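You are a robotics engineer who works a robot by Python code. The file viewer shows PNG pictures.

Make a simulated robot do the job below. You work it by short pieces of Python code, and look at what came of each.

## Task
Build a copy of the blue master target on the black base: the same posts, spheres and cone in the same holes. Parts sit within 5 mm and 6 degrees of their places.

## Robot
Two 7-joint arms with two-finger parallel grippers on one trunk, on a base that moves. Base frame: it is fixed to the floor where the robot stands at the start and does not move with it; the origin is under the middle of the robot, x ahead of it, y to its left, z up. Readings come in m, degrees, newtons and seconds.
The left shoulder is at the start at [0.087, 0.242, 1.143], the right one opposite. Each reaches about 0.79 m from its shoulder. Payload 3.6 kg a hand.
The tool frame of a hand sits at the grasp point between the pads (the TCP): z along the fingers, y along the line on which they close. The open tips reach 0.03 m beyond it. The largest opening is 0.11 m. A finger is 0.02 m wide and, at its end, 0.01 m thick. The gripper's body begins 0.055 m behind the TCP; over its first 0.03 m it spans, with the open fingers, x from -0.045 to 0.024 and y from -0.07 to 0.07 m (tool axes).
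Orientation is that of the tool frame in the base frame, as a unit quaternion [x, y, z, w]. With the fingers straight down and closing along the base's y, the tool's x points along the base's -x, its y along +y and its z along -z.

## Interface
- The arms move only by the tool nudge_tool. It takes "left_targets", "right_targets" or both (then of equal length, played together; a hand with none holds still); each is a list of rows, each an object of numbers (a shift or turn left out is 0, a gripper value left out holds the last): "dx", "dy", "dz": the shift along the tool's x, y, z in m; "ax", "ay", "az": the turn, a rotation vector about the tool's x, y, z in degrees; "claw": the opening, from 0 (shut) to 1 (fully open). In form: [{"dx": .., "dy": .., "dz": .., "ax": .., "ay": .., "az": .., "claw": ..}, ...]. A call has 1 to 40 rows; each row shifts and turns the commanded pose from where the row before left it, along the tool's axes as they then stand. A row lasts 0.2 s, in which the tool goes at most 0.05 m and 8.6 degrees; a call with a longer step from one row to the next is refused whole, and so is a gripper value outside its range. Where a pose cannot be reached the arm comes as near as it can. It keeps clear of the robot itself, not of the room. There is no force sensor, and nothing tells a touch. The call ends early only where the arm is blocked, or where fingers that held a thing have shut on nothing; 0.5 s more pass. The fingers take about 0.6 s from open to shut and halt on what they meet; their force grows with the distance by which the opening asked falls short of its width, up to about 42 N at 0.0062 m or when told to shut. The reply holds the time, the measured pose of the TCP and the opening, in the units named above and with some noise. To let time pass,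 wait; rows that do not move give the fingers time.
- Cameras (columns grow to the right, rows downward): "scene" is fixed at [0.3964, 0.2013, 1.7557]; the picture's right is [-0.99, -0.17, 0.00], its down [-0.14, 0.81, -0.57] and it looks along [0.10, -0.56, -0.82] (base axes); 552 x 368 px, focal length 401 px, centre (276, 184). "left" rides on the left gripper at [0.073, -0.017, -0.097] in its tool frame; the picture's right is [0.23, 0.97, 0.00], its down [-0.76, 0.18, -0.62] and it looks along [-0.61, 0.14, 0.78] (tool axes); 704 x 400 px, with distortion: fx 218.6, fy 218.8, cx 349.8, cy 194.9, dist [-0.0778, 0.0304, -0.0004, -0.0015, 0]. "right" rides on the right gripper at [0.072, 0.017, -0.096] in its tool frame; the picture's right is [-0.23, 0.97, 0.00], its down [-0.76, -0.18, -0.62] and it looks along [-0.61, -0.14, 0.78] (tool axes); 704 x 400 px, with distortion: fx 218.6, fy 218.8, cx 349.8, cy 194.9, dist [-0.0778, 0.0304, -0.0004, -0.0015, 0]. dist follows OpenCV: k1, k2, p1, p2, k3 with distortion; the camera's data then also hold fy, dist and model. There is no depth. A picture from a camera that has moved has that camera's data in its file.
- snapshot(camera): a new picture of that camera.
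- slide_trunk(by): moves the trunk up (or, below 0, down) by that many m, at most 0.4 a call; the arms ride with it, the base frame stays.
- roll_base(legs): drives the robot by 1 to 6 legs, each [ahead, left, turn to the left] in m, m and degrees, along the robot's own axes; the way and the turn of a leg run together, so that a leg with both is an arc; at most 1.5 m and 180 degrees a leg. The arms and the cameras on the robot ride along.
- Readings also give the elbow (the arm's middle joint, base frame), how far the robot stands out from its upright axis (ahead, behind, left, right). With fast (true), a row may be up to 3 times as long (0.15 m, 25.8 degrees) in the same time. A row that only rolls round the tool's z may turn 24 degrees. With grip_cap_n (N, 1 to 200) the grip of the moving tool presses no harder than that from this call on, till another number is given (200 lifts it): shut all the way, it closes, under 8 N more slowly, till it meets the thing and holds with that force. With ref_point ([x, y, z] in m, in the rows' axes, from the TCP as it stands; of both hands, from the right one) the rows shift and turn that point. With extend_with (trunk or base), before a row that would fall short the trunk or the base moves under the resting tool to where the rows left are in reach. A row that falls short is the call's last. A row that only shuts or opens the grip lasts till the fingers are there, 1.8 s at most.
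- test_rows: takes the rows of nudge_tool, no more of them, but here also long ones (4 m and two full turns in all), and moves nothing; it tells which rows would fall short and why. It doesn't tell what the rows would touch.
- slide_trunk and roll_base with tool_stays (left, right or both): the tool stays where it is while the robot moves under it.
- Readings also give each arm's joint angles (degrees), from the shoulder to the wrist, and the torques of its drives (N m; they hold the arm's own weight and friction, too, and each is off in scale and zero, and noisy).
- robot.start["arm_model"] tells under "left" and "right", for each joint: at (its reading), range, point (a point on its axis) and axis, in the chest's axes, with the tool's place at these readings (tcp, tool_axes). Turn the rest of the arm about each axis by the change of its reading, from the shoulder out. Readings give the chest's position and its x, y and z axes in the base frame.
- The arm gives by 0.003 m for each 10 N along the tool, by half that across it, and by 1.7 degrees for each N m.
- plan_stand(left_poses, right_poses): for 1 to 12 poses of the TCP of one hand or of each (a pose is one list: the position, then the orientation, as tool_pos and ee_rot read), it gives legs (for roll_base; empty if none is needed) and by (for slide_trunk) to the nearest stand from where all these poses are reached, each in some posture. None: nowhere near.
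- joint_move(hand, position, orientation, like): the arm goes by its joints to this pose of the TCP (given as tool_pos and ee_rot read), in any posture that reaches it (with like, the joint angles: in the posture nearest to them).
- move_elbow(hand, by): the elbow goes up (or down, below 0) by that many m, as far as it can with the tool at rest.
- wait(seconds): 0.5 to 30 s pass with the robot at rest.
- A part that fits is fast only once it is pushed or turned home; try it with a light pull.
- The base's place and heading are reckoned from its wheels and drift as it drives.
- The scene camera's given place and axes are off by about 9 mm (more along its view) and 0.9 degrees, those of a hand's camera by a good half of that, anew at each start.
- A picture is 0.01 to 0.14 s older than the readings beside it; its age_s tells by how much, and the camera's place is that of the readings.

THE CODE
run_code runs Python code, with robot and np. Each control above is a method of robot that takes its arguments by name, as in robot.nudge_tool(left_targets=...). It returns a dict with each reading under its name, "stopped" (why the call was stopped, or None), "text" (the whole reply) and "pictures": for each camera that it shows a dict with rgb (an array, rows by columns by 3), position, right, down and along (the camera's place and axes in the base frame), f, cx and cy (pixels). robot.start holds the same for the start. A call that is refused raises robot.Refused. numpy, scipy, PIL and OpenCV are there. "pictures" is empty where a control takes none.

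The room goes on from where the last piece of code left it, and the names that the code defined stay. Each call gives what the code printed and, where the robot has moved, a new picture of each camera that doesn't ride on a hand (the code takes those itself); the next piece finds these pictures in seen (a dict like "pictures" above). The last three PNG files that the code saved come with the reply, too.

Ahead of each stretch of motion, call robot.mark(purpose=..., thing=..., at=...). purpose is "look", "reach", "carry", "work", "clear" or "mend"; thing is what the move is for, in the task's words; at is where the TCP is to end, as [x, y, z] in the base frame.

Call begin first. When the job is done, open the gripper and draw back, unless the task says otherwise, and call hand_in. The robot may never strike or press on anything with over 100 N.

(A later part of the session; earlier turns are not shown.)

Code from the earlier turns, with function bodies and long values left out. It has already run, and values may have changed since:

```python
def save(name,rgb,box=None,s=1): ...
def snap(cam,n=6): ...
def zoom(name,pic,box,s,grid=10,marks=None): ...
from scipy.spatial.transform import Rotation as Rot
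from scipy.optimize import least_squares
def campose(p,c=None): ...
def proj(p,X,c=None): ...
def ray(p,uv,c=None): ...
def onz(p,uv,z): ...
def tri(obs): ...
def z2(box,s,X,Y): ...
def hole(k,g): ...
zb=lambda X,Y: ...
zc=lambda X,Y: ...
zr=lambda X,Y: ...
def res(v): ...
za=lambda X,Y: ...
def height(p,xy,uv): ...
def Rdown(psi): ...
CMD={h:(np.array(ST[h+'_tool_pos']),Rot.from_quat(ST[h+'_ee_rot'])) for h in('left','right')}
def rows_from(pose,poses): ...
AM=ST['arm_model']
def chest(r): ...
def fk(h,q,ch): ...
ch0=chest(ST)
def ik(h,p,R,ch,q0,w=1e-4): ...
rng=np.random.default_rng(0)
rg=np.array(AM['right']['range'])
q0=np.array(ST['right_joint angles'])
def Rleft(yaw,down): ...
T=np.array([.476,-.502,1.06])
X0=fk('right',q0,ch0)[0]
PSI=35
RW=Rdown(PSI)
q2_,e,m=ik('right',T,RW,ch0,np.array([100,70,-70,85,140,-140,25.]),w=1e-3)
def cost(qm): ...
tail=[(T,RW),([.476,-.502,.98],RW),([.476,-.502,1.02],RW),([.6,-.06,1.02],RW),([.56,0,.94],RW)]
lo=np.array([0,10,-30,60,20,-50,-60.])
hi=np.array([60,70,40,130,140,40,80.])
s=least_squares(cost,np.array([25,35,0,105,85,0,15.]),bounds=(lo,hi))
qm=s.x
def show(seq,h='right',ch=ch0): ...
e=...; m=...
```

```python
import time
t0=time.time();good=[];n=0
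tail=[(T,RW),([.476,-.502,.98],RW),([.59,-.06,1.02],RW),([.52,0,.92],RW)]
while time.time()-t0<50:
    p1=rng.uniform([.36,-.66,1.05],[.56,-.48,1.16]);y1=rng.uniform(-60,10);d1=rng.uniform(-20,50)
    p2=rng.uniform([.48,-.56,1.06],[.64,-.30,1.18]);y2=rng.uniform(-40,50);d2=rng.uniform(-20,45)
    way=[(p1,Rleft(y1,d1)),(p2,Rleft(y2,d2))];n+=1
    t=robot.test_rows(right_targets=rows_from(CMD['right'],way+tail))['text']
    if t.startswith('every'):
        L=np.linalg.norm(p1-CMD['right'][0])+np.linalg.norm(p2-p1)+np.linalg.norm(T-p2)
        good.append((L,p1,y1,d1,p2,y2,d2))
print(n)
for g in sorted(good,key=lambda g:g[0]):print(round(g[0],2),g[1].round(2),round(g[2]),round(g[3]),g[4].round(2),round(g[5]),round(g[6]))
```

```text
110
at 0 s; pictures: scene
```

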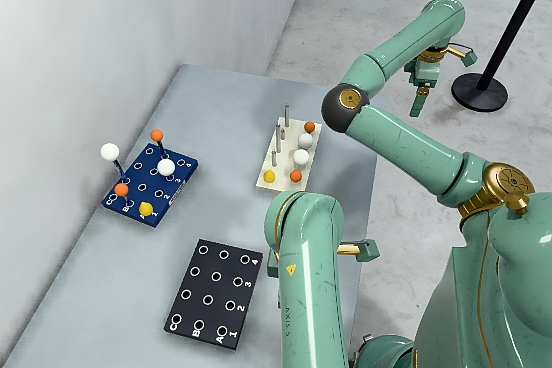

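```python
from scipy.optimize import minimize
def fkv(h,Q,ch):
    m=AM[h];N=len(Q);R=np.tile(np.eye(3),(N,1,1));t=np.zeros((N,3));P=[]
    for i in range(7):
        a=np.array(m['axis'][i]);a=a/np.linalg.norm(a);p=np.array(m['point'][i]);P.append(R@p+t)
        K=np.array([[0,-a[2],a[1]],[a[2],0,-a[0]],[-a[1],a[0],0]]);th=np.radians(Q[:,i]-m['at'][i])[:,None,None]
        Ri=np.eye(3)+np.sin(th)*K+(1-np.cos(th))*(K@K);t=np.einsum('nij,nj->ni',R,p-Ri@p)+t;R=R@Ri
    c,C=ch
    return c+(R@np.array(m['tcp'])+t)@C.T,C@R@np.array(m['tool_axes']).T,c+np.stack(P,1)@C.T
def seg(a,b):
    X,B,P=fkv('right',a+np.linspace(0,1,17)[:,None]*(b-a),ch0);D=X[-1]-X[0];Ln=np.linalg.norm(D);d=D/Ln;Y=X-X[0]
    dev=np.linalg.norm(Y-np.outer(np.clip(Y@d,0,Ln),d),axis=1).max()
    ang=np.arccos(np.clip((np.einsum('nij,nij->n',B[1:],B[:-1])-1)/2,-1,1)).sum()
    return np.linalg.norm(np.diff(X,axis=0),axis=1).sum(),ang,dev,X[:,2].min(),P[:,3,2].min(),P[:,5,2].min()
def c2(qm):
    c=0
    for a,b in((q0,qm),(qm,q2_)):
        L,ang,dev,mz,ez,wz=seg(a,b);c+=L+.08*ang+10*(max(0,dev-.17)+max(0,1.055-mz)+max(0,.96-ez)+max(0,1.08-wz))
    return c
out=[]
for i in range(14):
    x0=np.array([50,35,20,70,60,0,15.])+rng.normal(size=7)*[20,15,40,25,70,60,60]
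    s=minimize(c2,np.clip(x0,rg[:,0]+11,rg[:,1]-11),method='Nelder-Mead',bounds=list(zip(rg[:,0]+10,rg[:,1]-10)),options=dict(maxfev=1800,adaptive=True));out.append((s.fun,s.x))
out.sort(key=lambda x:x[0])
for f,x in out[:6]:print(round(f,2),np.round(x),np.round(seg(q0,x),2),np.round(seg(x,q2_),2))
show([q0,out[0][1],q2_])
```

```text
1.57 [  -5.   68.   91.   39.  153. -116.    9.] [0.62 4.61 0.17 1.07 0.98 1.08] [0.41 2.01 0.06 1.06 1.06 1.12]
1.57 [  -4.   71.   86.   34.  151. -105.   13.] [0.62 4.44 0.17 1.07 0.99 1.08] [0.42 2.2  0.06 1.06 1.07 1.11]
1.78 [ 82.  29.   8.  24.  -7. 101.   7.] [0.57 2.91 0.17 1.08 1.09 1.1 ] [0.68 3.62 0.17 1.06 1.09 1.1 ]
1.78 [ 84.  31.   6.  19.  -5. 103.  14.] [0.57 2.88 0.17 1.08 1.1  1.09] [0.69 3.67 0.17 1.06 1.1  1.09]
1.78 [ 82.  29.   7.  27. -11. 104.   3.] [0.57 2.89 0.17 1.08 1.08 1.11] [0.69 3.64 0.17 1.06 1.08 1.11]
1.78 [  13.   53.  113.  109.  133. -148.   70.] [0.66 4.72 0.17 1.06 0.96 1.13] [0.56 2.15 0.13 1.06 0.98 1.22]
[ 0.1996 -0.5803  1.0838] [-0.0003 -0.0001 -1.0001] [-1.0001  0.0011  0.0003] [ 0.3715 -0.356   1.211 ] [ 0.1996 -0.5803  1.2739]
[ 0.1148 -0.7009  1.0769] [-0.6068 -0.3266 -0.7247] [-0.6494 -0.3221  0.689 ] [ 0.3571 -0.3994  1.1129] [ 0.2302 -0.6388  1.2146]
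[ 0.0947 -0.8272  1.128 ] [-0.6923 -0.7117 -0.1195] [ 0.0967 -0.2556  0.962 ] [ 0.3066 -0.439   1.0352] [ 0.2262 -0.6919  1.1507]
[ 0.1439 -0.9044  1.1793] [-0.257  -0.8761  0.4081] [0.6845 0.1331 0.7168] [ 0.2342 -0.4739  0.9907] [ 0.1926 -0.738   1.1017]
[ 0.214  -0.9087  1.1972] [ 0.3672 -0.6984  0.6144] [0.7961 0.5776 0.1809] [ 0.1582 -0.5034  0.9841] [ 0.1442 -0.7759  1.0805]
[ 0.2579 -0.8565  1.1807] [ 0.8329 -0.2681  0.4843] [ 0.4712  0.8024 -0.3662] [ 0.0964 -0.5268  1.0108] [ 0.0996 -0.8055  1.0887]
[ 0.2598 -0.7896  1.1409] [0.9729 0.195  0.1246] [-0.0411  0.6754 -0.7364] [ 0.0621 -0.5435  1.0587] [ 0.0749 -0.8267  1.1172]

[ 0.2598 -0.7896  1.1409] [0.9729 0.195  0.1246] [-0.0411  0.6754 -0.7364] [ 0.0621 -0.5435  1.0587] [ 0.0749 -0.8267  1.1172]
[ 0.3546 -0.7286  1.1225] [ 0.9019  0.4186 -0.107 ] [-0.3436  0.5447 -0.765 ] [ 0.1027 -0.5437  1.0569] [ 0.1832 -0.8081  1.1429]
[ 0.4263 -0.6579  1.1124] [ 0.746   0.5643 -0.3537] [-0.588   0.3087 -0.7477] [ 0.1398 -0.5419  1.0656] [ 0.2845 -0.7651  1.1796]
[ 0.4712 -0.5908  1.1038] [ 0.5458  0.5852 -0.5997] [-0.7486  0.0188 -0.6629] [ 0.1701 -0.5389  1.0827] [ 0.3675 -0.7019  1.2178]
[ 0.4915 -0.5388  1.0923] [ 0.342   0.4737 -0.8116] [-0.8271 -0.2584 -0.4993] [ 0.1915 -0.5359  1.1054] [ 0.4265 -0.6288  1.2466]
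[ 0.4916 -0.5089  1.0772] [ 0.1586  0.2605 -0.9524] [-0.8434 -0.4658 -0.2678] [ 0.2029 -0.5338  1.1305] [ 0.4615 -0.5584  1.2582]
[ 0.476 -0.502  1.06 ] [-0.      0.     -1.0001] [-0.8192 -0.5736 -0.    ] [ 0.2044 -0.5332  1.1551] [ 0.476 -0.502  1.25 ]
at 0 s; pictures: none, as the robot has not moved
```

```python
T=np.array([.37,-.55,1.07])
qa,e,m=ik('right',T,RW,ch0,np.array([105,88,-80,98,140,-138,25.]),w=1e-3);print(qa,e,m)
robot.mark(purpose='reach',thing='longest post',at=[.536,-.502,.98])
try:
    r=robot.joint_move(hand='right',position=list(map(float,T)),orientation=list(map(float,RW.as_quat())),like=list(map(float,qa)))
    print(r['text']);CMD['right']=(T,RW);LAST=r
except robot.Refused as ex:print('refused',ex)
```

```text
[ 107.8463   92.3925  -75.2796   99.2148  151.5768 -145.5492   30.6262] 4.561168164947957e-06 12.423183246594363
refused it found no way there; nothing moved
at 0 s; pictures: scene
```

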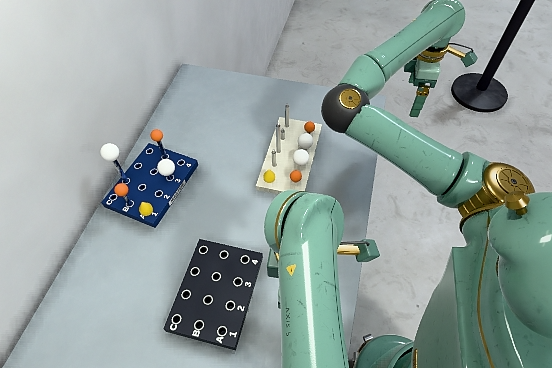

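```python
T=np.array([.476,-.502,1.06])
ends=[]
for psi,seed in((35,[100,70,-70,85,140,-140,25.]),(35,[70,70,-40,85,155,-152,45.]),(35,[-25,95,30,85,140,-110,5.]),(60,[70,70,-40,85,-155,150,70.]),(60,[-25,95,30,85,-110,110,100.])):
    q,e,m=ik('right',T,Rdown(psi),ch0,np.array(seed),w=1e-3);print(psi,np.round(q),round(e,4),round(m));ends.append(q)
res2=[]
for q2_ in ends:
  out=[]
  for i in range(6):
    x0=(q0+q2_)/2+rng.normal(size=7)*[25,15,30,30,30,30,30]-[15,0,0,20,0,0,0]
    s=minimize(c2,np.clip(x0,rg[:,0]+11,rg[:,1]-11),method='Nelder-Mead',bounds=list(zip(rg[:,0]+10,rg[:,1]-10)),options=dict(maxfev=1200,adaptive=True));out.append((s.fun,s.x))
  out.sort(key=lambda x:x[0]);res2.append(out)
  print('end',np.round(q2_),'direct',np.round(seg(q0,q2_),2))
  for f,x in out[:2]:print('   ',round(f,2),np.round(x),np.round(seg(q0,x),2),np.round(seg(x,q2_),2))
```

```text
35 [ 102.   73.  -72.   86.  144. -141.   32.] 0.0 20
35 [  83.   69.  -45.   86.  152. -161.   48.] 0.0 3
35 [ -25.  113.   36.   86.  144. -109.    9.] 0.0 20
60 [  86.   70.  -50.   86. -164.  155.   66.] 0.0 0
60 [ -26.  113.   37.   86. -107.  110.   94.] 0.0 34
end [ 102.   73.  -72.   86.  144. -141.   32.] direct [1.71 6.3  0.61 1.06 1.16 1.25]
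    1.57 [  -4.   70.   88.   36.  154. -111.   16.] [0.62 4.48 0.17 1.07 0.99 1.08] [0.41 2.14 0.06 1.06 1.06 1.11]
    1.57 [  -5.   66.   91.   43.  154. -114.   42.] [0.62 4.38 0.17 1.07 0.98 1.08] [0.42 2.27 0.06 1.06 1.05 1.12]
end [  83.   69.  -45.   86.  152. -161.   48.] direct [1.59 6.3  0.56 1.06 1.12 1.25]
    1.58 [ -6.  60.  95.  58. 124. -87.   1.] [0.58 4.5  0.17 1.06 0.96 1.08] [0.46 2.24 0.06 1.06 1.02 1.12]
    1.59 [ 17.  52.  98.  71. 129. -98.  -2.] [0.55 4.3  0.16 1.07 0.96 1.08] [0.5  2.36 0.1  1.06 0.97 1.1 ]
end [ -25.  113.   36.   86.  144. -109.    9.] direct [1.41 6.38 0.45 1.06 1.05 1.25]
    1.33 [ 86.  -8.  51. 106.  59.  28.   5.] [0.35 2.26 0.08 1.08 1.08 1.26] [0.45 4.35 0.09 1.06 0.96 1.18]
    1.33 [ 92. -13.  66. 116.  74. -14.   9.] [0.38 2.57 0.09 1.08 1.11 1.22] [0.42 4.07 0.08 1.06 0.96 1.18]
end [  86.   70.  -50.   86. -164.  155.   66.] direct [1.04 5.44 0.38 1.06 1.13 1.25]
    1.19 [ 13.  57.  55.  63. -86. 154.  11.] [0.41 3.76 0.14 1.08 0.98 1.08] [0.29 2.4  0.06 1.06 1.   1.08]
    1.19 [ 12.  57.  55.  63. -86. 154.  15.] [0.4  3.79 0.14 1.08 0.98 1.08] [0.29 2.37 0.06 1.06 0.99 1.08]
end [ -26.  113.   37.   86. -107.  110.   94.] direct [1.   5.7  0.32 1.06 1.04 1.25]
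    0.96 [ 64.  17.  42.  71. -59. 154.  14.] [0.25 2.29 0.07 1.08 0.99 1.11] [0.23 3.72 0.02 1.06 0.96 1.09]
    0.97 [ 67.  16.  45.  72. -62. 154.  19.] [0.25 2.32 0.06 1.08 0.99 1.11] [0.24 3.69 0.02 1.06 0.96 1.1 ]
at 0 s; pictures: none, as the robot has not moved
```

```python
for T_,sd_ in(([.42,-.56,1.05],[20,90,-5,88,140,-125,15.]),([.42,-.56,1.05],[45,85,-25,88,140,-125,15.]),([.42,-.56,1.05],[70,85,-50,88,140,-125,15.])):
    q2_,e,m=ik('right',np.array(T_),RW,ch0,np.array(sd_),w=1e-3)
    s=minimize(c2,np.array([86,-8,51,106,59,28,5.]),method='Nelder-Mead',bounds=list(zip(rg[:,0]+15,rg[:,1]-10)),options=dict(maxfev=2500,adaptive=True))
    print(np.round(q2_),m,round(s.fun,2),np.round(s.x),np.round(seg(q0,s.x),2),np.round(seg(s.x,q2_),2))
    show([q0,s.x,q2_])
```

```text
[   0.  105.   12.   89.  141. -112.    3.] 22.560319959147677 1.42 [77. -8. 48. 90. 24. 56. 17.] [0.34 2.27 0.07 1.08 1.04 1.19] [0.51 4.27 0.12 1.05 0.96 1.15]
[ 0.1996 -0.5803  1.0838] [-0.0003 -0.0001 -1.0001] [-1.0001  0.0011  0.0003] [ 0.3715 -0.356   1.211 ] [ 0.1996 -0.5803  1.2739]
[ 0.1934 -0.5927  1.1065] [-0.3125 -0.1109 -0.9435] [-0.9318 -0.1576  0.3271] [ 0.3841 -0.3345  1.1841] [ 0.2528 -0.5716  1.2858]
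[ 0.2021 -0.6077  1.1392] [-0.563  -0.2717 -0.7806] [-0.7378 -0.2605  0.6228] [ 0.3926 -0.3125  1.1553] [ 0.3091 -0.556   1.2875]
[ 0.2312 -0.6207  1.1765] [-0.7096 -0.4579 -0.5356] [-0.4493 -0.2915  0.8445] [ 0.3966 -0.2899  1.1253] [ 0.366  -0.5337  1.2783]
[ 0.2826 -0.6265  1.211 ] [-0.7266 -0.6408 -0.248 ] [-0.1129 -0.2447  0.9631] [ 0.3961 -0.267   1.0948] [ 0.4207 -0.5047  1.2582]
[ 0.3546 -0.6199  1.2346] [-0.6099 -0.7917  0.0358] [ 0.2182 -0.1243  0.968 ] [ 0.3908 -0.2439  1.0647] [ 0.4705 -0.4695  1.2277]
[ 0.4411 -0.5967  1.2398] [-0.3778 -0.8855  0.2706] [0.4928 0.0551 0.8685] [ 0.381  -0.2208  1.0358] [ 0.5128 -0.4285  1.1883]

[ 0.4411 -0.5967  1.2398] [-0.3778 -0.8855  0.2706] [0.4928 0.0551 0.8685] [ 0.381  -0.2208  1.0358] [ 0.5128 -0.4285  1.1883]
[ 0.4556 -0.6654  1.2731] [-0.0546 -0.7864  0.6154] [0.7807 0.3507 0.5174] [ 0.3438 -0.3209  0.9806] [ 0.4659 -0.5159  1.1562]
[ 0.4963 -0.6736  1.2957] [ 0.4235 -0.5169  0.744 ] [ 0.8264  0.5568 -0.0835] [ 0.2764 -0.4127  0.9597] [ 0.4158 -0.5754  1.1544]
[ 0.5447 -0.6367  1.2661] [ 0.865  -0.1597  0.4757] [ 0.483   0.5218 -0.7032] [ 0.201  -0.4868  0.9825] [ 0.3804 -0.6064  1.1757]
[ 0.5567 -0.5896  1.1811] [ 0.9844  0.115  -0.1335] [-0.1561  0.2172 -0.9636] [ 0.1412 -0.5357  1.0457] [ 0.3697 -0.6114  1.2065]
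[ 0.5065 -0.5622  1.0894] [ 0.6397  0.1702 -0.7496] [-0.7177 -0.2172 -0.6617] [ 0.1154 -0.5547  1.134 ] [ 0.3849 -0.5945  1.2319]
[ 0.42 -0.56  1.05] [ 0.      0.     -1.0001] [-0.8192 -0.5736 -0.    ] [ 0.1315 -0.542   1.2249] [ 0.42 -0.56  1.24]

[  66.   81.  -32.   89.  146. -150.   31.] 14.030397711338196 1.71 [ 66.  -8.  40.  74. -12.  70.  21.] [0.47 2.76 0.11 1.08 0.98 1.08] [0.68 3.75 0.17 1.05 0.98 1.08]
[ 0.1996 -0.5803  1.0838] [-0.0003 -0.0001 -1.0001] [-1.0001  0.0011  0.0003] [ 0.3715 -0.356   1.211 ] [ 0.1996 -0.5803  1.2739]
[ 0.1916 -0.5876  1.1159] [-0.4091 -0.0719 -0.9097] [-0.8982 -0.1442  0.4154] [ 0.3853 -0.3343  1.1753] [ 0.2694 -0.5739  1.2888]
[ 0.2063 -0.5952  1.1617] [-0.7309 -0.2072 -0.6504] [-0.6109 -0.2265  0.7587] [ 0.393  -0.3118  1.1371] [ 0.3452 -0.5558  1.2853]
[ 0.2519 -0.5965  1.2097] [-0.888  -0.3707 -0.2721] [-0.1987 -0.2244  0.9541] [ 0.394  -0.2889  1.0976] [ 0.4207 -0.526   1.2614]
[ 0.3292 -0.5842  1.2445] [-0.8414 -0.521   0.1433] [ 0.2469 -0.1348  0.9597] [ 0.3882 -0.2655  1.0581] [ 0.4891 -0.4852  1.2173]
[ 0.4297 -0.5522  1.2514] [-0.6012 -0.6193  0.5051] [0.6269 0.0265 0.7787] [ 0.3756 -0.2418  1.0201] [ 0.5439 -0.4345  1.1554]
[ 0.5377 -0.4969  1.2201] [-0.223  -0.6381  0.737 ] [0.8595 0.2281 0.4575] [ 0.3567 -0.218   0.9847] [ 0.58   -0.3756  1.08  ]

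[ 0.5377 -0.4969  1.2201] [-0.223  -0.6381  0.737 ] [0.8595 0.2281 0.4575] [ 0.3567 -0.218   0.9847] [ 0.58   -0.3756  1.08  ]
[ 0.5915 -0.5446  1.2938] [ 0.1796 -0.584   0.7917] [0.8752 0.4623 0.1425] [ 0.3559 -0.2938  0.9897] [ 0.5574 -0.4336  1.1434]
[ 0.6515 -0.5268  1.3302] [ 0.6355 -0.3074  0.7083] [ 0.6766  0.6636 -0.3191] [ 0.3397 -0.3658  1.0038] [ 0.5307 -0.4683  1.1956]
[ 0.6843 -0.4744  1.2927] [0.9428 0.0771 0.3244] [ 0.2163  0.5992 -0.7709] [ 0.3094 -0.4304  1.0261] [ 0.5052 -0.489   1.231 ]
[ 0.6532 -0.4479  1.1919] [ 0.9045  0.3068 -0.2964] [-0.3731  0.2319 -0.8984] [ 0.2667 -0.4843  1.0552] [ 0.4813 -0.5061  1.2482]
[ 0.5521 -0.4818  1.0928] [ 0.5101  0.2456 -0.8244] [-0.7956 -0.2297 -0.5607] [ 0.2138 -0.5245  1.0897] [ 0.4551 -0.5284  1.2495]
[ 0.42 -0.56  1.05] [ 0.0001  0.     -1.0001] [-0.8192 -0.5736 -0.0001] [ 0.1534 -0.5487  1.1278] [ 0.42 -0.56  1.24]

[  80.   83.  -49.   89.  143. -143.   25.] 20.624536348163247 1.8 [ 65.  -8.  33.  72. -17.  72.   5.] [0.53 2.92 0.13 1.08 0.98 1.08] [0.71 3.55 0.17 1.05 0.98 1.08]
[ 0.1996 -0.5803  1.0838] [-0.0003 -0.0001 -1.0001] [-1.0001  0.0011  0.0003] [ 0.3715 -0.356   1.211 ] [ 0.1996 -0.5803  1.2739]
[ 0.1917 -0.5878  1.123 ] [-0.4231 -0.0834 -0.9023] [-0.8842 -0.1799  0.4312] [ 0.3855 -0.334   1.1747] [ 0.2721 -0.5719  1.2945]
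[ 0.2097 -0.5925  1.1766] [-0.7503 -0.2253 -0.6216] [-0.5601 -0.2829  0.7787] [ 0.3931 -0.3112  1.1358] [ 0.3522 -0.5497  1.2947]
[ 0.2618 -0.587   1.2312] [-0.8983 -0.3837 -0.2142] [-0.1039 -0.288   0.952 ] [ 0.3938 -0.2878  1.0956] [ 0.4325 -0.5141  1.2719]
[ 0.3471 -0.5634  1.2694] [-0.8285 -0.5116  0.2277] [ 0.3726 -0.2002  0.9062] [ 0.3875 -0.2638  1.0554] [ 0.5045 -0.4661  1.2262]
[ 0.4546 -0.5158  1.275 ] [-0.559  -0.5691  0.6031] [ 0.7548 -0.0482  0.6542] [ 0.3741 -0.2395  1.0166] [ 0.5608 -0.4076  1.1604]
[ 0.565  -0.4423  1.238 ] [-0.1584 -0.5325  0.8315] [0.9576 0.1227 0.261 ] [ 0.3541 -0.2151  0.9808] [ 0.5951 -0.3411  1.08  ]

[ 0.565  -0.4423  1.238 ] [-0.1584 -0.5325  0.8315] [0.9576 0.1227 0.261 ] [ 0.3541 -0.2151  0.9808] [ 0.5951 -0.3411  1.08  ]
[ 0.6169 -0.4778  1.3245] [ 0.2063 -0.4445  0.8718] [ 0.944   0.3251 -0.0575] [ 0.3603 -0.2916  0.997 ] [ 0.5777 -0.3933  1.1589]
[ 0.6725 -0.4577  1.3622] [ 0.6309 -0.1748  0.756 ] [ 0.732   0.4574 -0.505 ] [ 0.3492 -0.3646  1.0214] [ 0.5526 -0.4244  1.2186]
[ 0.7034 -0.4196  1.3177] [0.9316 0.1434 0.334 ] [ 0.272   0.3346 -0.9023] [ 0.321  -0.4303  1.051 ] [ 0.5264 -0.4468  1.2542]
[ 0.6725 -0.4195  1.2084] [ 0.9097  0.2807 -0.3062] [-0.3176 -0.0052 -0.9483] [ 0.2766 -0.4852  1.0826] [ 0.4996 -0.4728  1.2666]
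[ 0.567  -0.4756  1.1023] [ 0.5261  0.1831 -0.8306] [-0.7562 -0.3462 -0.5553] [ 0.218  -0.526   1.1134] [ 0.467  -0.5103  1.2601]
[ 0.42 -0.56  1.05] [ 0.      0.     -1.0001] [-0.8192 -0.5736 -0.    ] [ 0.1483 -0.5501  1.1407] [ 0.42 -0.56  1.24]
at 0 s; pictures: none, as the robot has not moved
```

```python
q2_=ends[0]
s=minimize(lambda x:c2(x)+2e-5*np.sum((x-[10,55,97,62,130,-98,15])**2),np.array([10,55,97,62,130,-98,15.]),method='Nelder-Mead',bounds=list(zip(rg[:,0]+15,rg[:,1]-15)),options=dict(maxfev=2500,adaptive=True));qm=s.x
print(np.round(qm),seg(q0,qm),seg(qm,q2_));show([q0,qm,q2_])
x,B,_=fk('right',qm,ch0)
assert seg(q0,qm)[4]>.955 and seg(qm,q2_)[3]>1.05
robot.mark(purpose='reach',thing='longest post',at=list(map(float,T)))
try:
    r=robot.joint_move(hand='right',position=list(map(float,x)),orientation=list(map(float,Rot.from_matrix(B).as_quat())),like=list(map(float,qm)))
    print(r['text']);LAST=r
    qn=np.array(r['right_joint angles']);print(seg(qn,q2_))
    if seg(qn,q2_)[3]>1.045 and seg(qn,q2_)[2]<.19:
        r=robot.joint_move(hand='right',position=list(map(float,T)),orientation=list(map(float,RW.as_quat())),like=list(map(float,q2_)))
        print(r['text']);CMD['right']=(T,RW);LAST=r
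except robot.Refused as ex:print('refused',ex)
```

```text
[  -2.   63.   94.   50.  149. -115.   18.] (np.float64(0.6116255126888044), np.float64(4.547771306113665), np.float64(0.16999997467366817), np.float64(1.0686136864627147), np.float64(0.9724486146901024), np.float64(1.080957204794624)) (np.float64(0.4378752138865796), np.float64(2.0597488995813595), np.float64(0.06679583153968166), np.float64(1.059999699596493), np.float64(1.0312283056487799), np.float64(1.1191943528017723))
[ 0.1996 -0.5803  1.0838] [-0.0003 -0.0001 -1.0001] [-1.0001  0.0011  0.0003] [ 0.3715 -0.356   1.211 ] [ 0.1996 -0.5803  1.2739]
[ 0.1123 -0.6913  1.0736] [-0.6038 -0.3073 -0.7356] [-0.6765 -0.2908  0.6767] [ 0.3596 -0.3953  1.1147] [ 0.227  -0.6329  1.2133]
[ 0.0842 -0.8101  1.1241] [-0.7198 -0.6804 -0.1376] [ 0.0272 -0.2257  0.9739] [ 0.3134 -0.4315  1.0359] [ 0.221  -0.6808  1.1503]
[ 0.1258 -0.8848  1.181 ] [-0.321  -0.852   0.4136] [0.6165 0.1436 0.7742] [ 0.2447 -0.4641  0.9866] [ 0.1868 -0.7229  1.1024]
[ 0.1952 -0.8903  1.2058] [ 0.3013 -0.6937  0.6542] [0.7728 0.5796 0.2588] [ 0.1693 -0.4923  0.9721] [ 0.1379 -0.7584  1.0815]
[ 0.2439 -0.8406  1.1903] [ 0.8002 -0.28    0.5304] [ 0.4874  0.8189 -0.3031] [ 0.1031 -0.5158  0.99  ] [ 0.0918 -0.7874  1.0895]
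[ 0.2491 -0.7772  1.146 ] [0.975  0.1718 0.141 ] [-0.026   0.7181 -0.6955] [ 0.0589 -0.5342  1.0313] [ 0.0638 -0.8099  1.1192]

[ 0.2491 -0.7772  1.146 ] [0.975  0.1718 0.141 ] [-0.026   0.7181 -0.6955] [ 0.0589 -0.5342  1.0313] [ 0.0638 -0.8099  1.1192]
[ 0.3592 -0.7112  1.1322] [ 0.9047  0.418  -0.0833] [-0.3352  0.5771 -0.7447] [ 0.1069 -0.5364  1.0353] [ 0.1873 -0.7906  1.148 ]
[ 0.4375 -0.6349  1.1262] [ 0.7495  0.5723 -0.3329] [-0.578   0.3203 -0.7506] [ 0.1483 -0.5361  1.051 ] [ 0.295  -0.7436  1.1895]
[ 0.4827 -0.566   1.1184] [ 0.5546  0.5886 -0.5883] [-0.7335  0.0117 -0.6797] [ 0.1797 -0.5344  1.0748] [ 0.3773 -0.6778  1.2302]
[ 0.5002 -0.5182  1.1039] [ 0.3576  0.4675 -0.8084] [-0.8112 -0.2734 -0.517 ] [ 0.1993 -0.5326  1.1026] [ 0.4322 -0.607   1.2575]
[ 0.4965 -0.4974  1.0834] [ 0.1737  0.2508 -0.9524] [-0.8342 -0.4766 -0.2776] [ 0.2072 -0.532   1.1304] [ 0.4634 -0.545   1.2643]
[ 0.476 -0.502  1.06 ] [-0.      0.     -1.0001] [-0.8192 -0.5736 -0.    ] [ 0.2044 -0.5332  1.1551] [ 0.476 -0.502  1.25 ]

time: 5.9
left_tool_pos: [0.4121, -0.0096, 1.1685]
left_ee_rot: [0.0, 1.0, -0.001, 0.0]
left_finger_gap: 0.1099
left_joint angles: [139.0, 10.1, -95.7, 90.6, 163.9, -111.5, 115.3]
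left_joint torques: [13.07, 1.69, 6.11, -4.35, -0.12, -0.05, 0.0]
left_elbow: [0.3336, 0.2683, 1.3317]
right_tool_pos: [0.2503, -0.7772, 1.1468]
right_ee_rot: [0.197, 0.626, 0.349, 0.669]
right_finger_gap: 0.1104
right_joint angles: [166.8, 69.1, 87.2, 50.0, 3.3, -156.0, -2.2]
right_joint torques: [2.14, -15.57, -2.06, -6.3, 0.84, 0.43, -0.02]
right_elbow: [0.1186, -0.5416, 1.2222]
trunk travel left (down, up): [-0.26, 0.503]
robot x, y, heading: [0.0037, -0.0013, 0.0]
stands out: [0.469, 0.284, 0.326, 0.871]
chest position: [0.0683, -0.0013, 1.1461]
chest axes: [[0.9824, 0.0001, -0.1865], [0.0, 1.0, 0.0002], [0.1865, -0.0002, 0.9824]]
(np.float64(1.0200462882054966), np.float64(3.146003242450872), np.float64(0.27524950570522067), np.float64(1.059999699596493), np.float64(1.1550668249355465), np.float64(1.119964413320908))
at 6 s; pictures: scene
```

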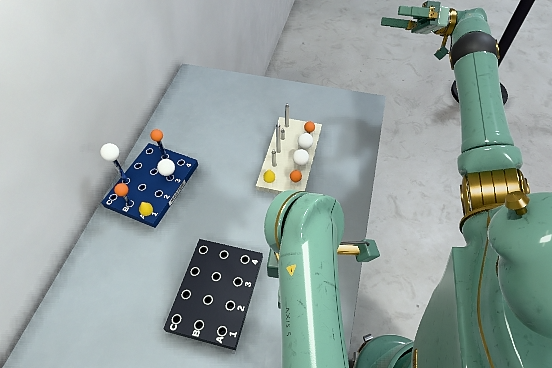

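```python
CMD['right']=(x,Rot.from_matrix(B))
R1=snap('right',6);save('r.png',R1['rgb'],s=2)
qn=np.array(LAST['right_joint angles'])
for psi in (35,60,0):
  tail=[(T,Rdown(psi)),([.476,-.502,.98],Rdown(psi)),([.59,-.06,1.02],Rdown(psi)),([.52,0,.92],Rdown(psi))]
  print(robot.test_rows(right_targets=rows_from(CMD['right'],tail))['text'])
for psi,seed in((35,[100,70,-70,85,140,-140,25.]),(35,[150,70,-130,85,140,-120,25.]),(35,[83,70,-45,85,150,-160,45.]),(60,[100,70,-70,85,-145,140,80.]),(60,[150,70,-130,85,-115,120,90.]),(60,[165,120,-160,85,-50,-60,90.])):
    q,e,m=ik('right',T,Rdown(psi),ch0,np.array(seed),w=1e-3);print(psi,np.round(q),round(e,4),round(m),np.round(seg(qn,q),2))
```

```text
right hand would fall short: row 3, 4 (row 3: joint 2, 6 at its end (1 is at the shoulder); short by 0.306 m and 0.0 degrees; another posture of the arm reaches the last pose; with extend_with the robot looks for a place from which the rows are in reach)
right hand would fall short: row 3, 4 (row 3: joint 2, 6 at its end (1 is at the shoulder); short by 0.304 m and 0.0 degrees; another posture of the arm reaches the last pose; with extend_with the robot looks for a place from which the rows are in reach)
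right hand would fall short: row 3, 4 (row 3: joint 2, 6 at its end (1 is at the shoulder); short by 0.305 m and 0.0 degrees; another posture of the arm reaches the last pose; with extend_with the robot looks for a place from which the rows are in reach)
35 [ 102.   73.  -72.   86.  144. -141.   32.] 0.0 20 [1.02 3.15 0.28 1.06 1.16 1.12]
35 [ 146.   70. -130.   86.  142. -116.   15.] 0.0 17 [1.23 3.5  0.37 1.06 1.22 1.12]
35 [  84.   69.  -46.   86.  151. -159.   47.] 0.0 5 [0.91 2.96 0.24 1.06 1.12 1.12]
60 [ 101.   73.  -71.   86. -146.  141.   78.] 0.0 18 [2.   7.83 0.55 1.06 1.15 1.12]
60 [ 146.   70. -130.   86. -115.  116.   92.] 0.0 17 [2.14 7.8  0.63 1.06 1.22 1.12]
60 [ 149.   69. -134.   86.  143. -114.  -12.] 0.0 13 [1.25 3.79 0.38 1.06 1.22 1.12]
at 6 s; pictures: scene, r.png
```

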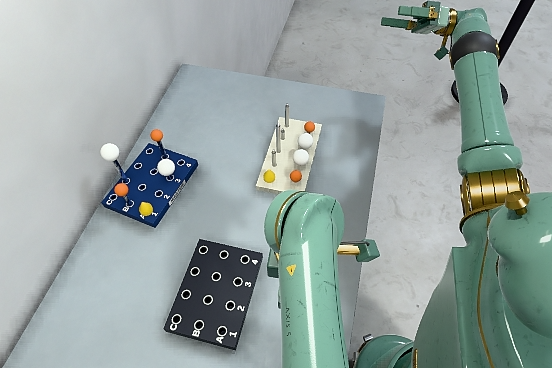

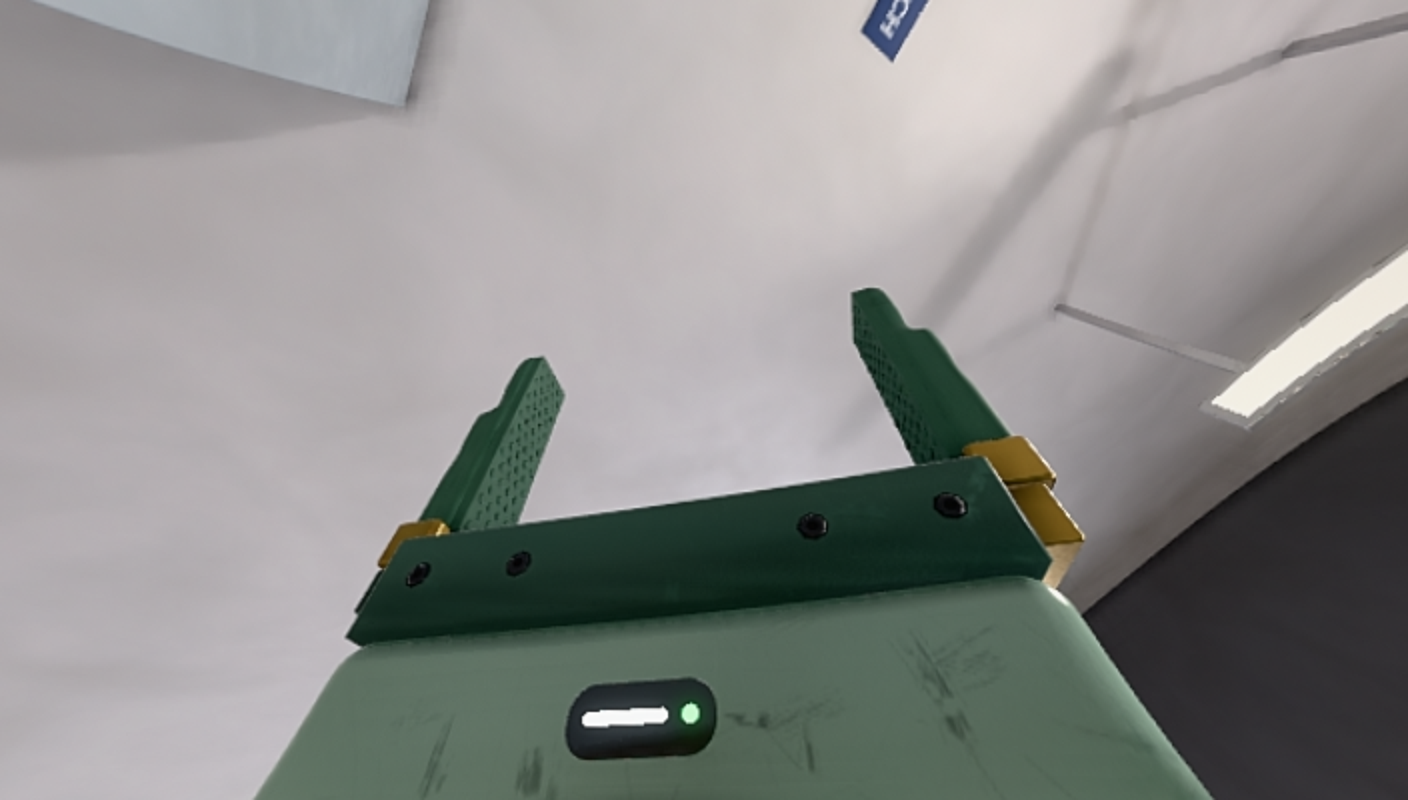

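```python
print(seg(q0,qn))
def tdev(a,b):
    t=np.linspace(0,1,17)[:,None];X,B,P=fkv('right',a+t*(b-a),ch0);return np.linalg.norm(X-(X[0]+t*(X[-1]-X[0])),axis=1).max()
print(tdev(q0,qm),tdev(q0,qn))
for lim in(.17,.13,.09):
  def c3(q):
    x,B,P=fk('right',q,ch0);L,ang,dev,mz,ez,wz=seg(qn,q)
    a=(Rot.from_matrix(B).inv()*RW).magnitude()
    return L+.05*ang+np.linalg.norm(x-T)+.1*a+10*(max(0,tdev(qn,q)-lim)+max(0,1.06-mz)+max(0,min(x[2],1.146)-.03-mz)+max(0,1.0-ez)+max(0,1.08-wz))
  best=None
  for i in range(3):
    s=minimize(c3,np.array([84,69,-46,70,130,-140,40.])+rng.normal(size=7)*5,method='Nelder-Mead',bounds=[(45,130),(30,88),(-130,-25),(25,120),(60,150),(-150,-40),(-80,120)],options=dict(maxfev=2000,adaptive=True))
    if best is None or s.fun<best.fun:best=s
  print(lim,round(best.fun,2),np.round(best.x),np.round(seg(qn,best.x),2));show([qn,best.x])
```

```text
(np.float64(0.825806585692881), np.float64(4.784828186981325), np.float64(0.2680873748104027), np.float64(1.083826130162378), np.float64(1.211023677518265), np.float64(1.119964413320908))
0.23776184633800526 0.3164385587589257
code23:13: OptimizeWarning: Initial guess is not within the specified bounds
  s=minimize(c3,np.array([84,69,-46,70,130,-140,40.])+rng.normal(size=7)*5,method='Nelder-Mead',bounds=[(45,130),(30,88),(-130,-25),(25,120),(60,150),(-150,-40),(-80,120)],options=dict(maxfev=2000,adaptive=True))
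0.17 0.73 [ 120.   69.  -25.   25.   68. -150.  -38.] [0.24 2.28 0.09 1.15 1.21 1.12]
[ 0.2501 -0.7778  1.1465] [0.9753 0.1714 0.1396] [-0.026   0.7159 -0.6978] [ 0.1201 -0.5446  1.2205] [ 0.0647 -0.8103  1.12  ]
[ 0.2095 -0.8042  1.1593] [ 0.9883  0.0448 -0.1459] [-0.148   0.5168 -0.8433] [ 0.1234 -0.5439  1.2217] [ 0.0217 -0.8127  1.1871]
[ 0.1951 -0.8171  1.1877] [ 0.9112 -0.0507 -0.409 ] [-0.3806  0.2772 -0.8823] [ 0.1303 -0.5422  1.2246] [ 0.022  -0.8075  1.2655]
[ 0.2091 -0.8193  1.2119] [ 0.7638 -0.1136 -0.6354] [-0.6365  0.0316 -0.7707] [ 0.1418 -0.5397  1.2271] [ 0.0639 -0.7977  1.3326]
[ 0.2418 -0.8144  1.2155] [ 0.5589 -0.1464 -0.8163] [-0.8255 -0.1931 -0.5305] [ 0.1574 -0.5366  1.2264] [ 0.1356 -0.7866  1.3707]
[ 0.2767 -0.8062  1.1922] [ 0.3064 -0.1539 -0.9394] [-0.8955 -0.3814 -0.2296] [ 0.1756 -0.5332  1.2206] [ 0.2184 -0.777   1.3707]
[ 0.2973 -0.7979  1.1462] [ 0.0221 -0.1413 -0.9898] [-0.8473 -0.5282  0.0565] [ 0.1942 -0.53    1.2083] [ 0.2931 -0.7711  1.3343]

0.13 0.73 [ 120.   69.  -25.   25.   67. -150.  -38.] [0.24 2.29 0.09 1.15 1.21 1.12]
[ 0.2501 -0.7778  1.1465] [0.9753 0.1714 0.1396] [-0.026   0.7159 -0.6978] [ 0.1201 -0.5446  1.2205] [ 0.0647 -0.8103  1.12  ]
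[ 0.2095 -0.8041  1.1591] [ 0.988   0.0455 -0.1479] [-0.15    0.5169 -0.8429] [ 0.1235 -0.5439  1.2217] [ 0.0218 -0.8127  1.1872]
[ 0.1949 -0.817   1.1872] [ 0.9096 -0.0503 -0.4127] [-0.3842  0.2778 -0.8805] [ 0.1304 -0.5422  1.2248] [ 0.0221 -0.8075  1.2657]
[ 0.2086 -0.8193  1.2113] [ 0.7599 -0.114  -0.64  ] [-0.641   0.0329 -0.7669] [ 0.1419 -0.5396  1.2272] [ 0.0642 -0.7976  1.3329]
[ 0.2408 -0.8146  1.2151] [ 0.5522 -0.1483 -0.8205] [-0.83   -0.1912 -0.524 ] [ 0.1576 -0.5365  1.2266] [ 0.1359 -0.7864  1.371 ]
[ 0.2754 -0.8066  1.1921] [ 0.2971 -0.1576 -0.9418] [-0.8988 -0.3791 -0.2201] [ 0.1759 -0.5331  1.2208] [ 0.2189 -0.7767  1.3711]
[ 0.2958 -0.7985  1.1467] [ 0.0109 -0.1468 -0.9892] [-0.848  -0.5257  0.0687] [ 0.1946 -0.5298  1.2085] [ 0.2938 -0.7707  1.3347]

0.09 0.73 [ 123.   70.  -25.   25.   64. -150.  -41.] [0.22 2.29 0.09 1.15 1.21 1.12]
[ 0.2501 -0.7778  1.1465] [0.9753 0.1714 0.1396] [-0.026   0.7159 -0.6978] [ 0.1201 -0.5446  1.2205] [ 0.0647 -0.8103  1.12  ]
[ 0.2082 -0.8039  1.1571] [ 0.9881  0.0464 -0.1468] [-0.1495  0.516  -0.8435] [ 0.1222 -0.5442  1.2212] [ 0.0204 -0.8127  1.185 ]
[ 0.1905 -0.8173  1.1833] [ 0.91   -0.0502 -0.4117] [-0.3833  0.2776 -0.881 ] [ 0.1277 -0.5428  1.2239] [ 0.0176 -0.8078  1.2615]
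[ 0.1996 -0.8208  1.2068] [ 0.7601 -0.1162 -0.6394] [-0.6403  0.0344 -0.7674] [ 0.1375 -0.5406  1.2265] [ 0.0552 -0.7987  1.3283]
[ 0.2269 -0.8178  1.2124] [ 0.5521 -0.1535 -0.8196] [-0.8306 -0.1881 -0.5243] [ 0.1514 -0.5379  1.2267] [ 0.122  -0.7887  1.3681]
[ 0.2575 -0.8118  1.1935] [ 0.2979 -0.1657 -0.9402] [-0.9007 -0.3753 -0.2193] [ 0.1681 -0.535   1.2222] [ 0.2009 -0.7804  1.3721]
[ 0.276  -0.8056  1.1535] [ 0.0138 -0.1568 -0.9876] [-0.8496 -0.5227  0.0712] [ 0.1855 -0.5323  1.2118] [ 0.2734 -0.7758  1.3412]
at 6 s; pictures: none, as the robot has not moved
```

```python
sols={}
for lim,q4m in((.15,30),(.12,28),(.17,38)):
  s=minimize(c3,np.array([110,65,-65,q4m+2,100,-135,-20.]),method='Nelder-Mead',bounds=[(45,130),(30,88),(-130,-62),(q4m,120),(60,150),(-145,-40),(-80,120)],options=dict(maxfev=3000,adaptive=True))
  sols[lim]=s.x;print(lim,round(s.fun,2),np.round(s.x),np.round(seg(qn,s.x),2),tdev(qn,s.x));show([qn,s.x])
```

```text
0.15 0.87 [ 130.   76.  -62.   30.   97. -145.  -32.] [0.37 2.39 0.14 1.14 1.2  1.12] 0.1468166568685933
[ 0.2501 -0.7778  1.1465] [0.9753 0.1714 0.1396] [-0.026   0.7159 -0.6978] [ 0.1201 -0.5446  1.2205] [ 0.0647 -0.8103  1.12  ]
[ 0.1863 -0.8144  1.166 ] [ 0.9905 -0.0348 -0.1338] [-0.0965  0.519  -0.8494] [ 0.1163 -0.5451  1.2199] [-0.002  -0.8078  1.1915]
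[ 0.1608 -0.8294  1.2121] [ 0.9103 -0.1766 -0.3745] [-0.3222  0.2659 -0.9086] [ 0.1176 -0.5441  1.2233] [-0.0121 -0.7958  1.2833]
[ 0.181  -0.8287  1.2514] [ 0.774  -0.2498 -0.5819] [-0.5988  0.0103 -0.8009] [ 0.1254 -0.5423  1.2266] [ 0.0339 -0.7813  1.362 ]
[ 0.2301 -0.8199  1.256 ] [ 0.5897 -0.2624 -0.7638] [-0.8075 -0.2122 -0.5505] [ 0.1387 -0.5405  1.226 ] [ 0.118  -0.77    1.4012]
[ 0.2785 -0.8089  1.2167] [ 0.3513 -0.2264 -0.9086] [-0.8886 -0.3865 -0.2472] [ 0.1544 -0.5394  1.2186] [ 0.2118 -0.7659  1.3894]
[ 0.2992 -0.7992  1.1449] [ 0.0663 -0.1535 -0.986 ] [-0.8596 -0.5106  0.0217] [ 0.1685 -0.5393  1.2035] [ 0.2866 -0.7701  1.3323]

0.12 0.88 [ 129.   77.  -62.   28.   78. -145.  -37.] [0.3  2.54 0.11 1.14 1.2  1.12] 0.11876234042187131
[ 0.2501 -0.7778  1.1465] [0.9753 0.1714 0.1396] [-0.026   0.7159 -0.6978] [ 0.1201 -0.5446  1.2205] [ 0.0647 -0.8103  1.12  ]
[ 0.1857 -0.8121  1.1573] [ 0.9833 -0.0195 -0.1814] [-0.144   0.527  -0.8376] [ 0.1161 -0.5453  1.2195] [-0.0012 -0.8084  1.1918]
[ 0.1553 -0.8283  1.194 ] [ 0.8697 -0.1626 -0.4662] [-0.407   0.2986 -0.8633] [ 0.1172 -0.5444  1.2225] [-0.01   -0.7974  1.2826]
[ 0.1647 -0.8321  1.2267] [ 0.6731 -0.2523 -0.6952] [-0.7029  0.0744 -0.7075] [ 0.1246 -0.5427  1.2256] [ 0.0368 -0.7842  1.3589]
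[ 0.199  -0.8302  1.231 ] [ 0.4164 -0.2919 -0.8611] [-0.9091 -0.1195 -0.3991] [ 0.1375 -0.5411  1.2248] [ 0.1198 -0.7748  1.3946]
[ 0.2317 -0.8271  1.1992] [ 0.1141 -0.2875 -0.951 ] [-0.9609 -0.2751 -0.0321] [ 0.1528 -0.5401  1.2172] [ 0.21   -0.7725  1.3799]
[ 0.239  -0.825   1.1423] [-0.2107 -0.2461 -0.9461] [-0.87   -0.3943  0.2963] [ 0.1664 -0.5402  1.2019] [ 0.279  -0.7782  1.322 ]

0.17 0.91 [ 124.   79.  -62.   38.  106. -145.  -27.] [0.43 2.44 0.15 1.14 1.19 1.12] 0.16981871502364862
[ 0.2501 -0.7778  1.1465] [0.9753 0.1714 0.1396] [-0.026   0.7159 -0.6978] [ 0.1201 -0.5446  1.2205] [ 0.0647 -0.8103  1.12  ]
[ 0.1792 -0.8168  1.1606] [ 0.9902 -0.0621 -0.1256] [-0.0722  0.5423 -0.8371] [ 0.1161 -0.5459  1.2168] [-0.009  -0.805   1.1845]
[ 0.1466 -0.8332  1.209 ] [ 0.9078 -0.224  -0.3547] [-0.2821  0.2999 -0.9114] [ 0.1167 -0.5457  1.2174] [-0.0259 -0.7906  1.2764]
[ 0.166  -0.8323  1.2556] [ 0.7784 -0.3055 -0.5485] [-0.5643  0.0427 -0.8246] [ 0.1233 -0.5448  1.2182] [ 0.0181 -0.7743  1.3598]
[ 0.223  -0.8212  1.2655] [ 0.6116 -0.3129 -0.7267] [-0.79   -0.191  -0.5827] [ 0.1348 -0.544   1.2149] [ 0.1068 -0.7618  1.4036]
[ 0.2841 -0.8059  1.2227] [ 0.3889 -0.2579 -0.8845] [-0.882  -0.3818 -0.2765] [ 0.1479 -0.5439  1.2049] [ 0.2102 -0.7569  1.3908]
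[ 0.3143 -0.7895  1.1369] [ 0.1034 -0.1525 -0.9829] [-0.8525 -0.5226 -0.0086] [ 0.1579 -0.5448  1.1876] [ 0.2946 -0.7606  1.3237]
at 6 s; pictures: none, as the robot has not moved
```

```python
qe=sols[.15];x,B,_=fk('right',qe,ch0)
robot.mark(purpose='reach',thing='longest post',at=list(map(float,x)))
try:
    r=robot.joint_move(hand='right',position=list(map(float,x)),orientation=list(map(float,Rot.from_matrix(B).as_quat())),like=list(map(float,qe)))
    print(r['text']);LAST=r;CMD['right']=(x,Rot.from_matrix(B))
    tail=[(T,RW),([.476,-.502,.98],RW),([.59,-.06,1.02],RW),([.52,0,.92],RW),([.47,-.6,1.0],RW),([.40,-.59,.91],RW),([.56,0,1.0],RW)]
    print(robot.test_rows(right_targets=rows_from(CMD['right'],tail))['text'])
except robot.Refused as ex:print('refused',ex)
```

```text
time: 10.3
left_tool_pos: [0.4121, -0.0096, 1.1685]
left_ee_rot: [0.0, 1.0, -0.001, 0.0]
left_finger_gap: 0.1099
left_joint angles: [138.9, 10.1, -95.7, 90.6, 163.8, -111.5, 115.3]
left_joint torques: [12.76, 1.95, 6.05, -4.32, -0.14, -0.01, -0.04]
left_elbow: [0.3336, 0.2683, 1.3317]
right_tool_pos: [0.2999, -0.799, 1.1454]
right_ee_rot: [-0.265, 0.961, -0.083, 0.011]
right_finger_gap: 0.1104
right_joint angles: [126.6, 74.7, -54.1, 28.6, 91.3, -145.6, -33.6]
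right_joint torques: [7.72, -6.94, 2.19, 6.94, 0.11, 0.08, 0.02]
right_elbow: [0.1753, -0.5361, 1.2041]
trunk travel left (down, up): [-0.26, 0.503]
robot x, y, heading: [0.0037, -0.0013, 0.0]
stands out: [0.469, 0.284, 0.325, 0.864]
chest position: [0.0682, -0.0013, 1.1465]
chest axes: [[0.9825, 0.0001, -0.1861], [0.0, 1.0, 0.0003], [0.1861, -0.0003, 0.9825]]
every row is in reach
at 10 s; pictures: scene
```

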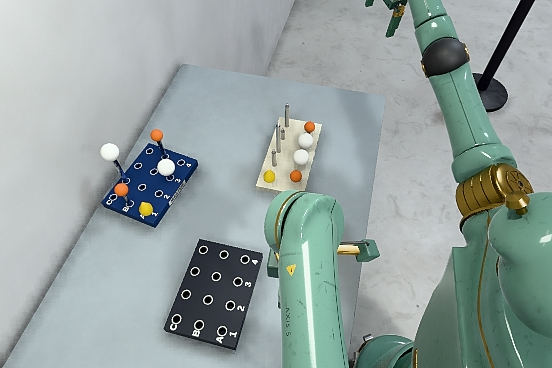

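```python
R2=snap('right',6);S1=snap('scene',8)
robot.mark(purpose='reach',thing='longest post',at=[float(x[0]+.065),float(x[1]),float(x[2])])
r=robot.roll_base(legs=[[.065,0,0]]);print(r['text']);LAST=r
R3=snap('right',8);L1=snap('left',8)
save('r.png',R3['rgb'],s=2);save('l.png',L1['rgb'],s=2)
ps=[robot.snapshot(camera='right')['pictures']['right'] for i in range(8)]
print(np.array([np.r_[p['position'],p['along'],p['right']] for p in ps]))
```

```text
time: 12.1
left_tool_pos: [0.4775, -0.0101, 1.1685]
left_ee_rot: [-0.001, 1.0, -0.001, -0.001]
left_finger_gap: 0.1099
left_joint angles: [138.9, 10.1, -95.7, 90.6, 163.8, -111.5, 115.3]
left_joint torques: [13.07, 2.18, 6.05, -4.36, -0.1, -0.09, -0.01]
left_elbow: [0.4004, 0.2705, 1.3335]
right_tool_pos: [0.3661, -0.7983, 1.1454]
right_ee_rot: [-0.265, 0.961, -0.083, 0.011]
right_finger_gap: 0.1104
right_joint angles: [127.0, 74.5, -54.1, 28.1, 90.7, -145.5, -34.0]
right_joint torques: [8.5, -7.33, 1.95, 6.79, 0.01, 0.04, 0.02]
right_elbow: [0.2386, -0.5372, 1.2066]
trunk travel left (down, up): [-0.26, 0.503]
robot x, y, heading: [0.067, -0.0002, -0.4]
stands out: [0.469, 0.301, 0.325, 0.865]
chest position: [0.1337, 0.0008, 1.146]
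chest axes: [[0.9824, 0.0009, -0.1866], [-0.0008, 1.0, 0.0003], [0.1866, -0.0002, 0.9824]]
[[ 0.2895 -0.8066  1.2372  0.6426  0.0721 -0.7628 -0.2998  0.9399 -0.1637]
 [ 0.2895 -0.8066  1.2372  0.6426  0.0721 -0.7628 -0.2998  0.9399 -0.1637]
 [ 0.2895 -0.8066  1.2372  0.6426  0.0721 -0.7628 -0.2998  0.9399 -0.1637]
 [ 0.2895 -0.8066  1.2372  0.6426  0.0721 -0.7628 -0.2998  0.9399 -0.1637]
 [ 0.2895 -0.8066  1.2372  0.6426  0.0721 -0.7628 -0.2998  0.9399 -0.1637]
 [ 0.2895 -0.8066  1.2372  0.6426  0.0721 -0.7628 -0.2998  0.9399 -0.1637]
 [ 0.2895 -0.8066  1.2372  0.6426  0.0721 -0.7628 -0.2998  0.9399 -0.1637]
 [ 0.2895 -0.8066  1.2372  0.6426  0.0721 -0.7628 -0.2998  0.9399 -0.1637]]
at 12 s; pictures: scene, r.png, l.png
```

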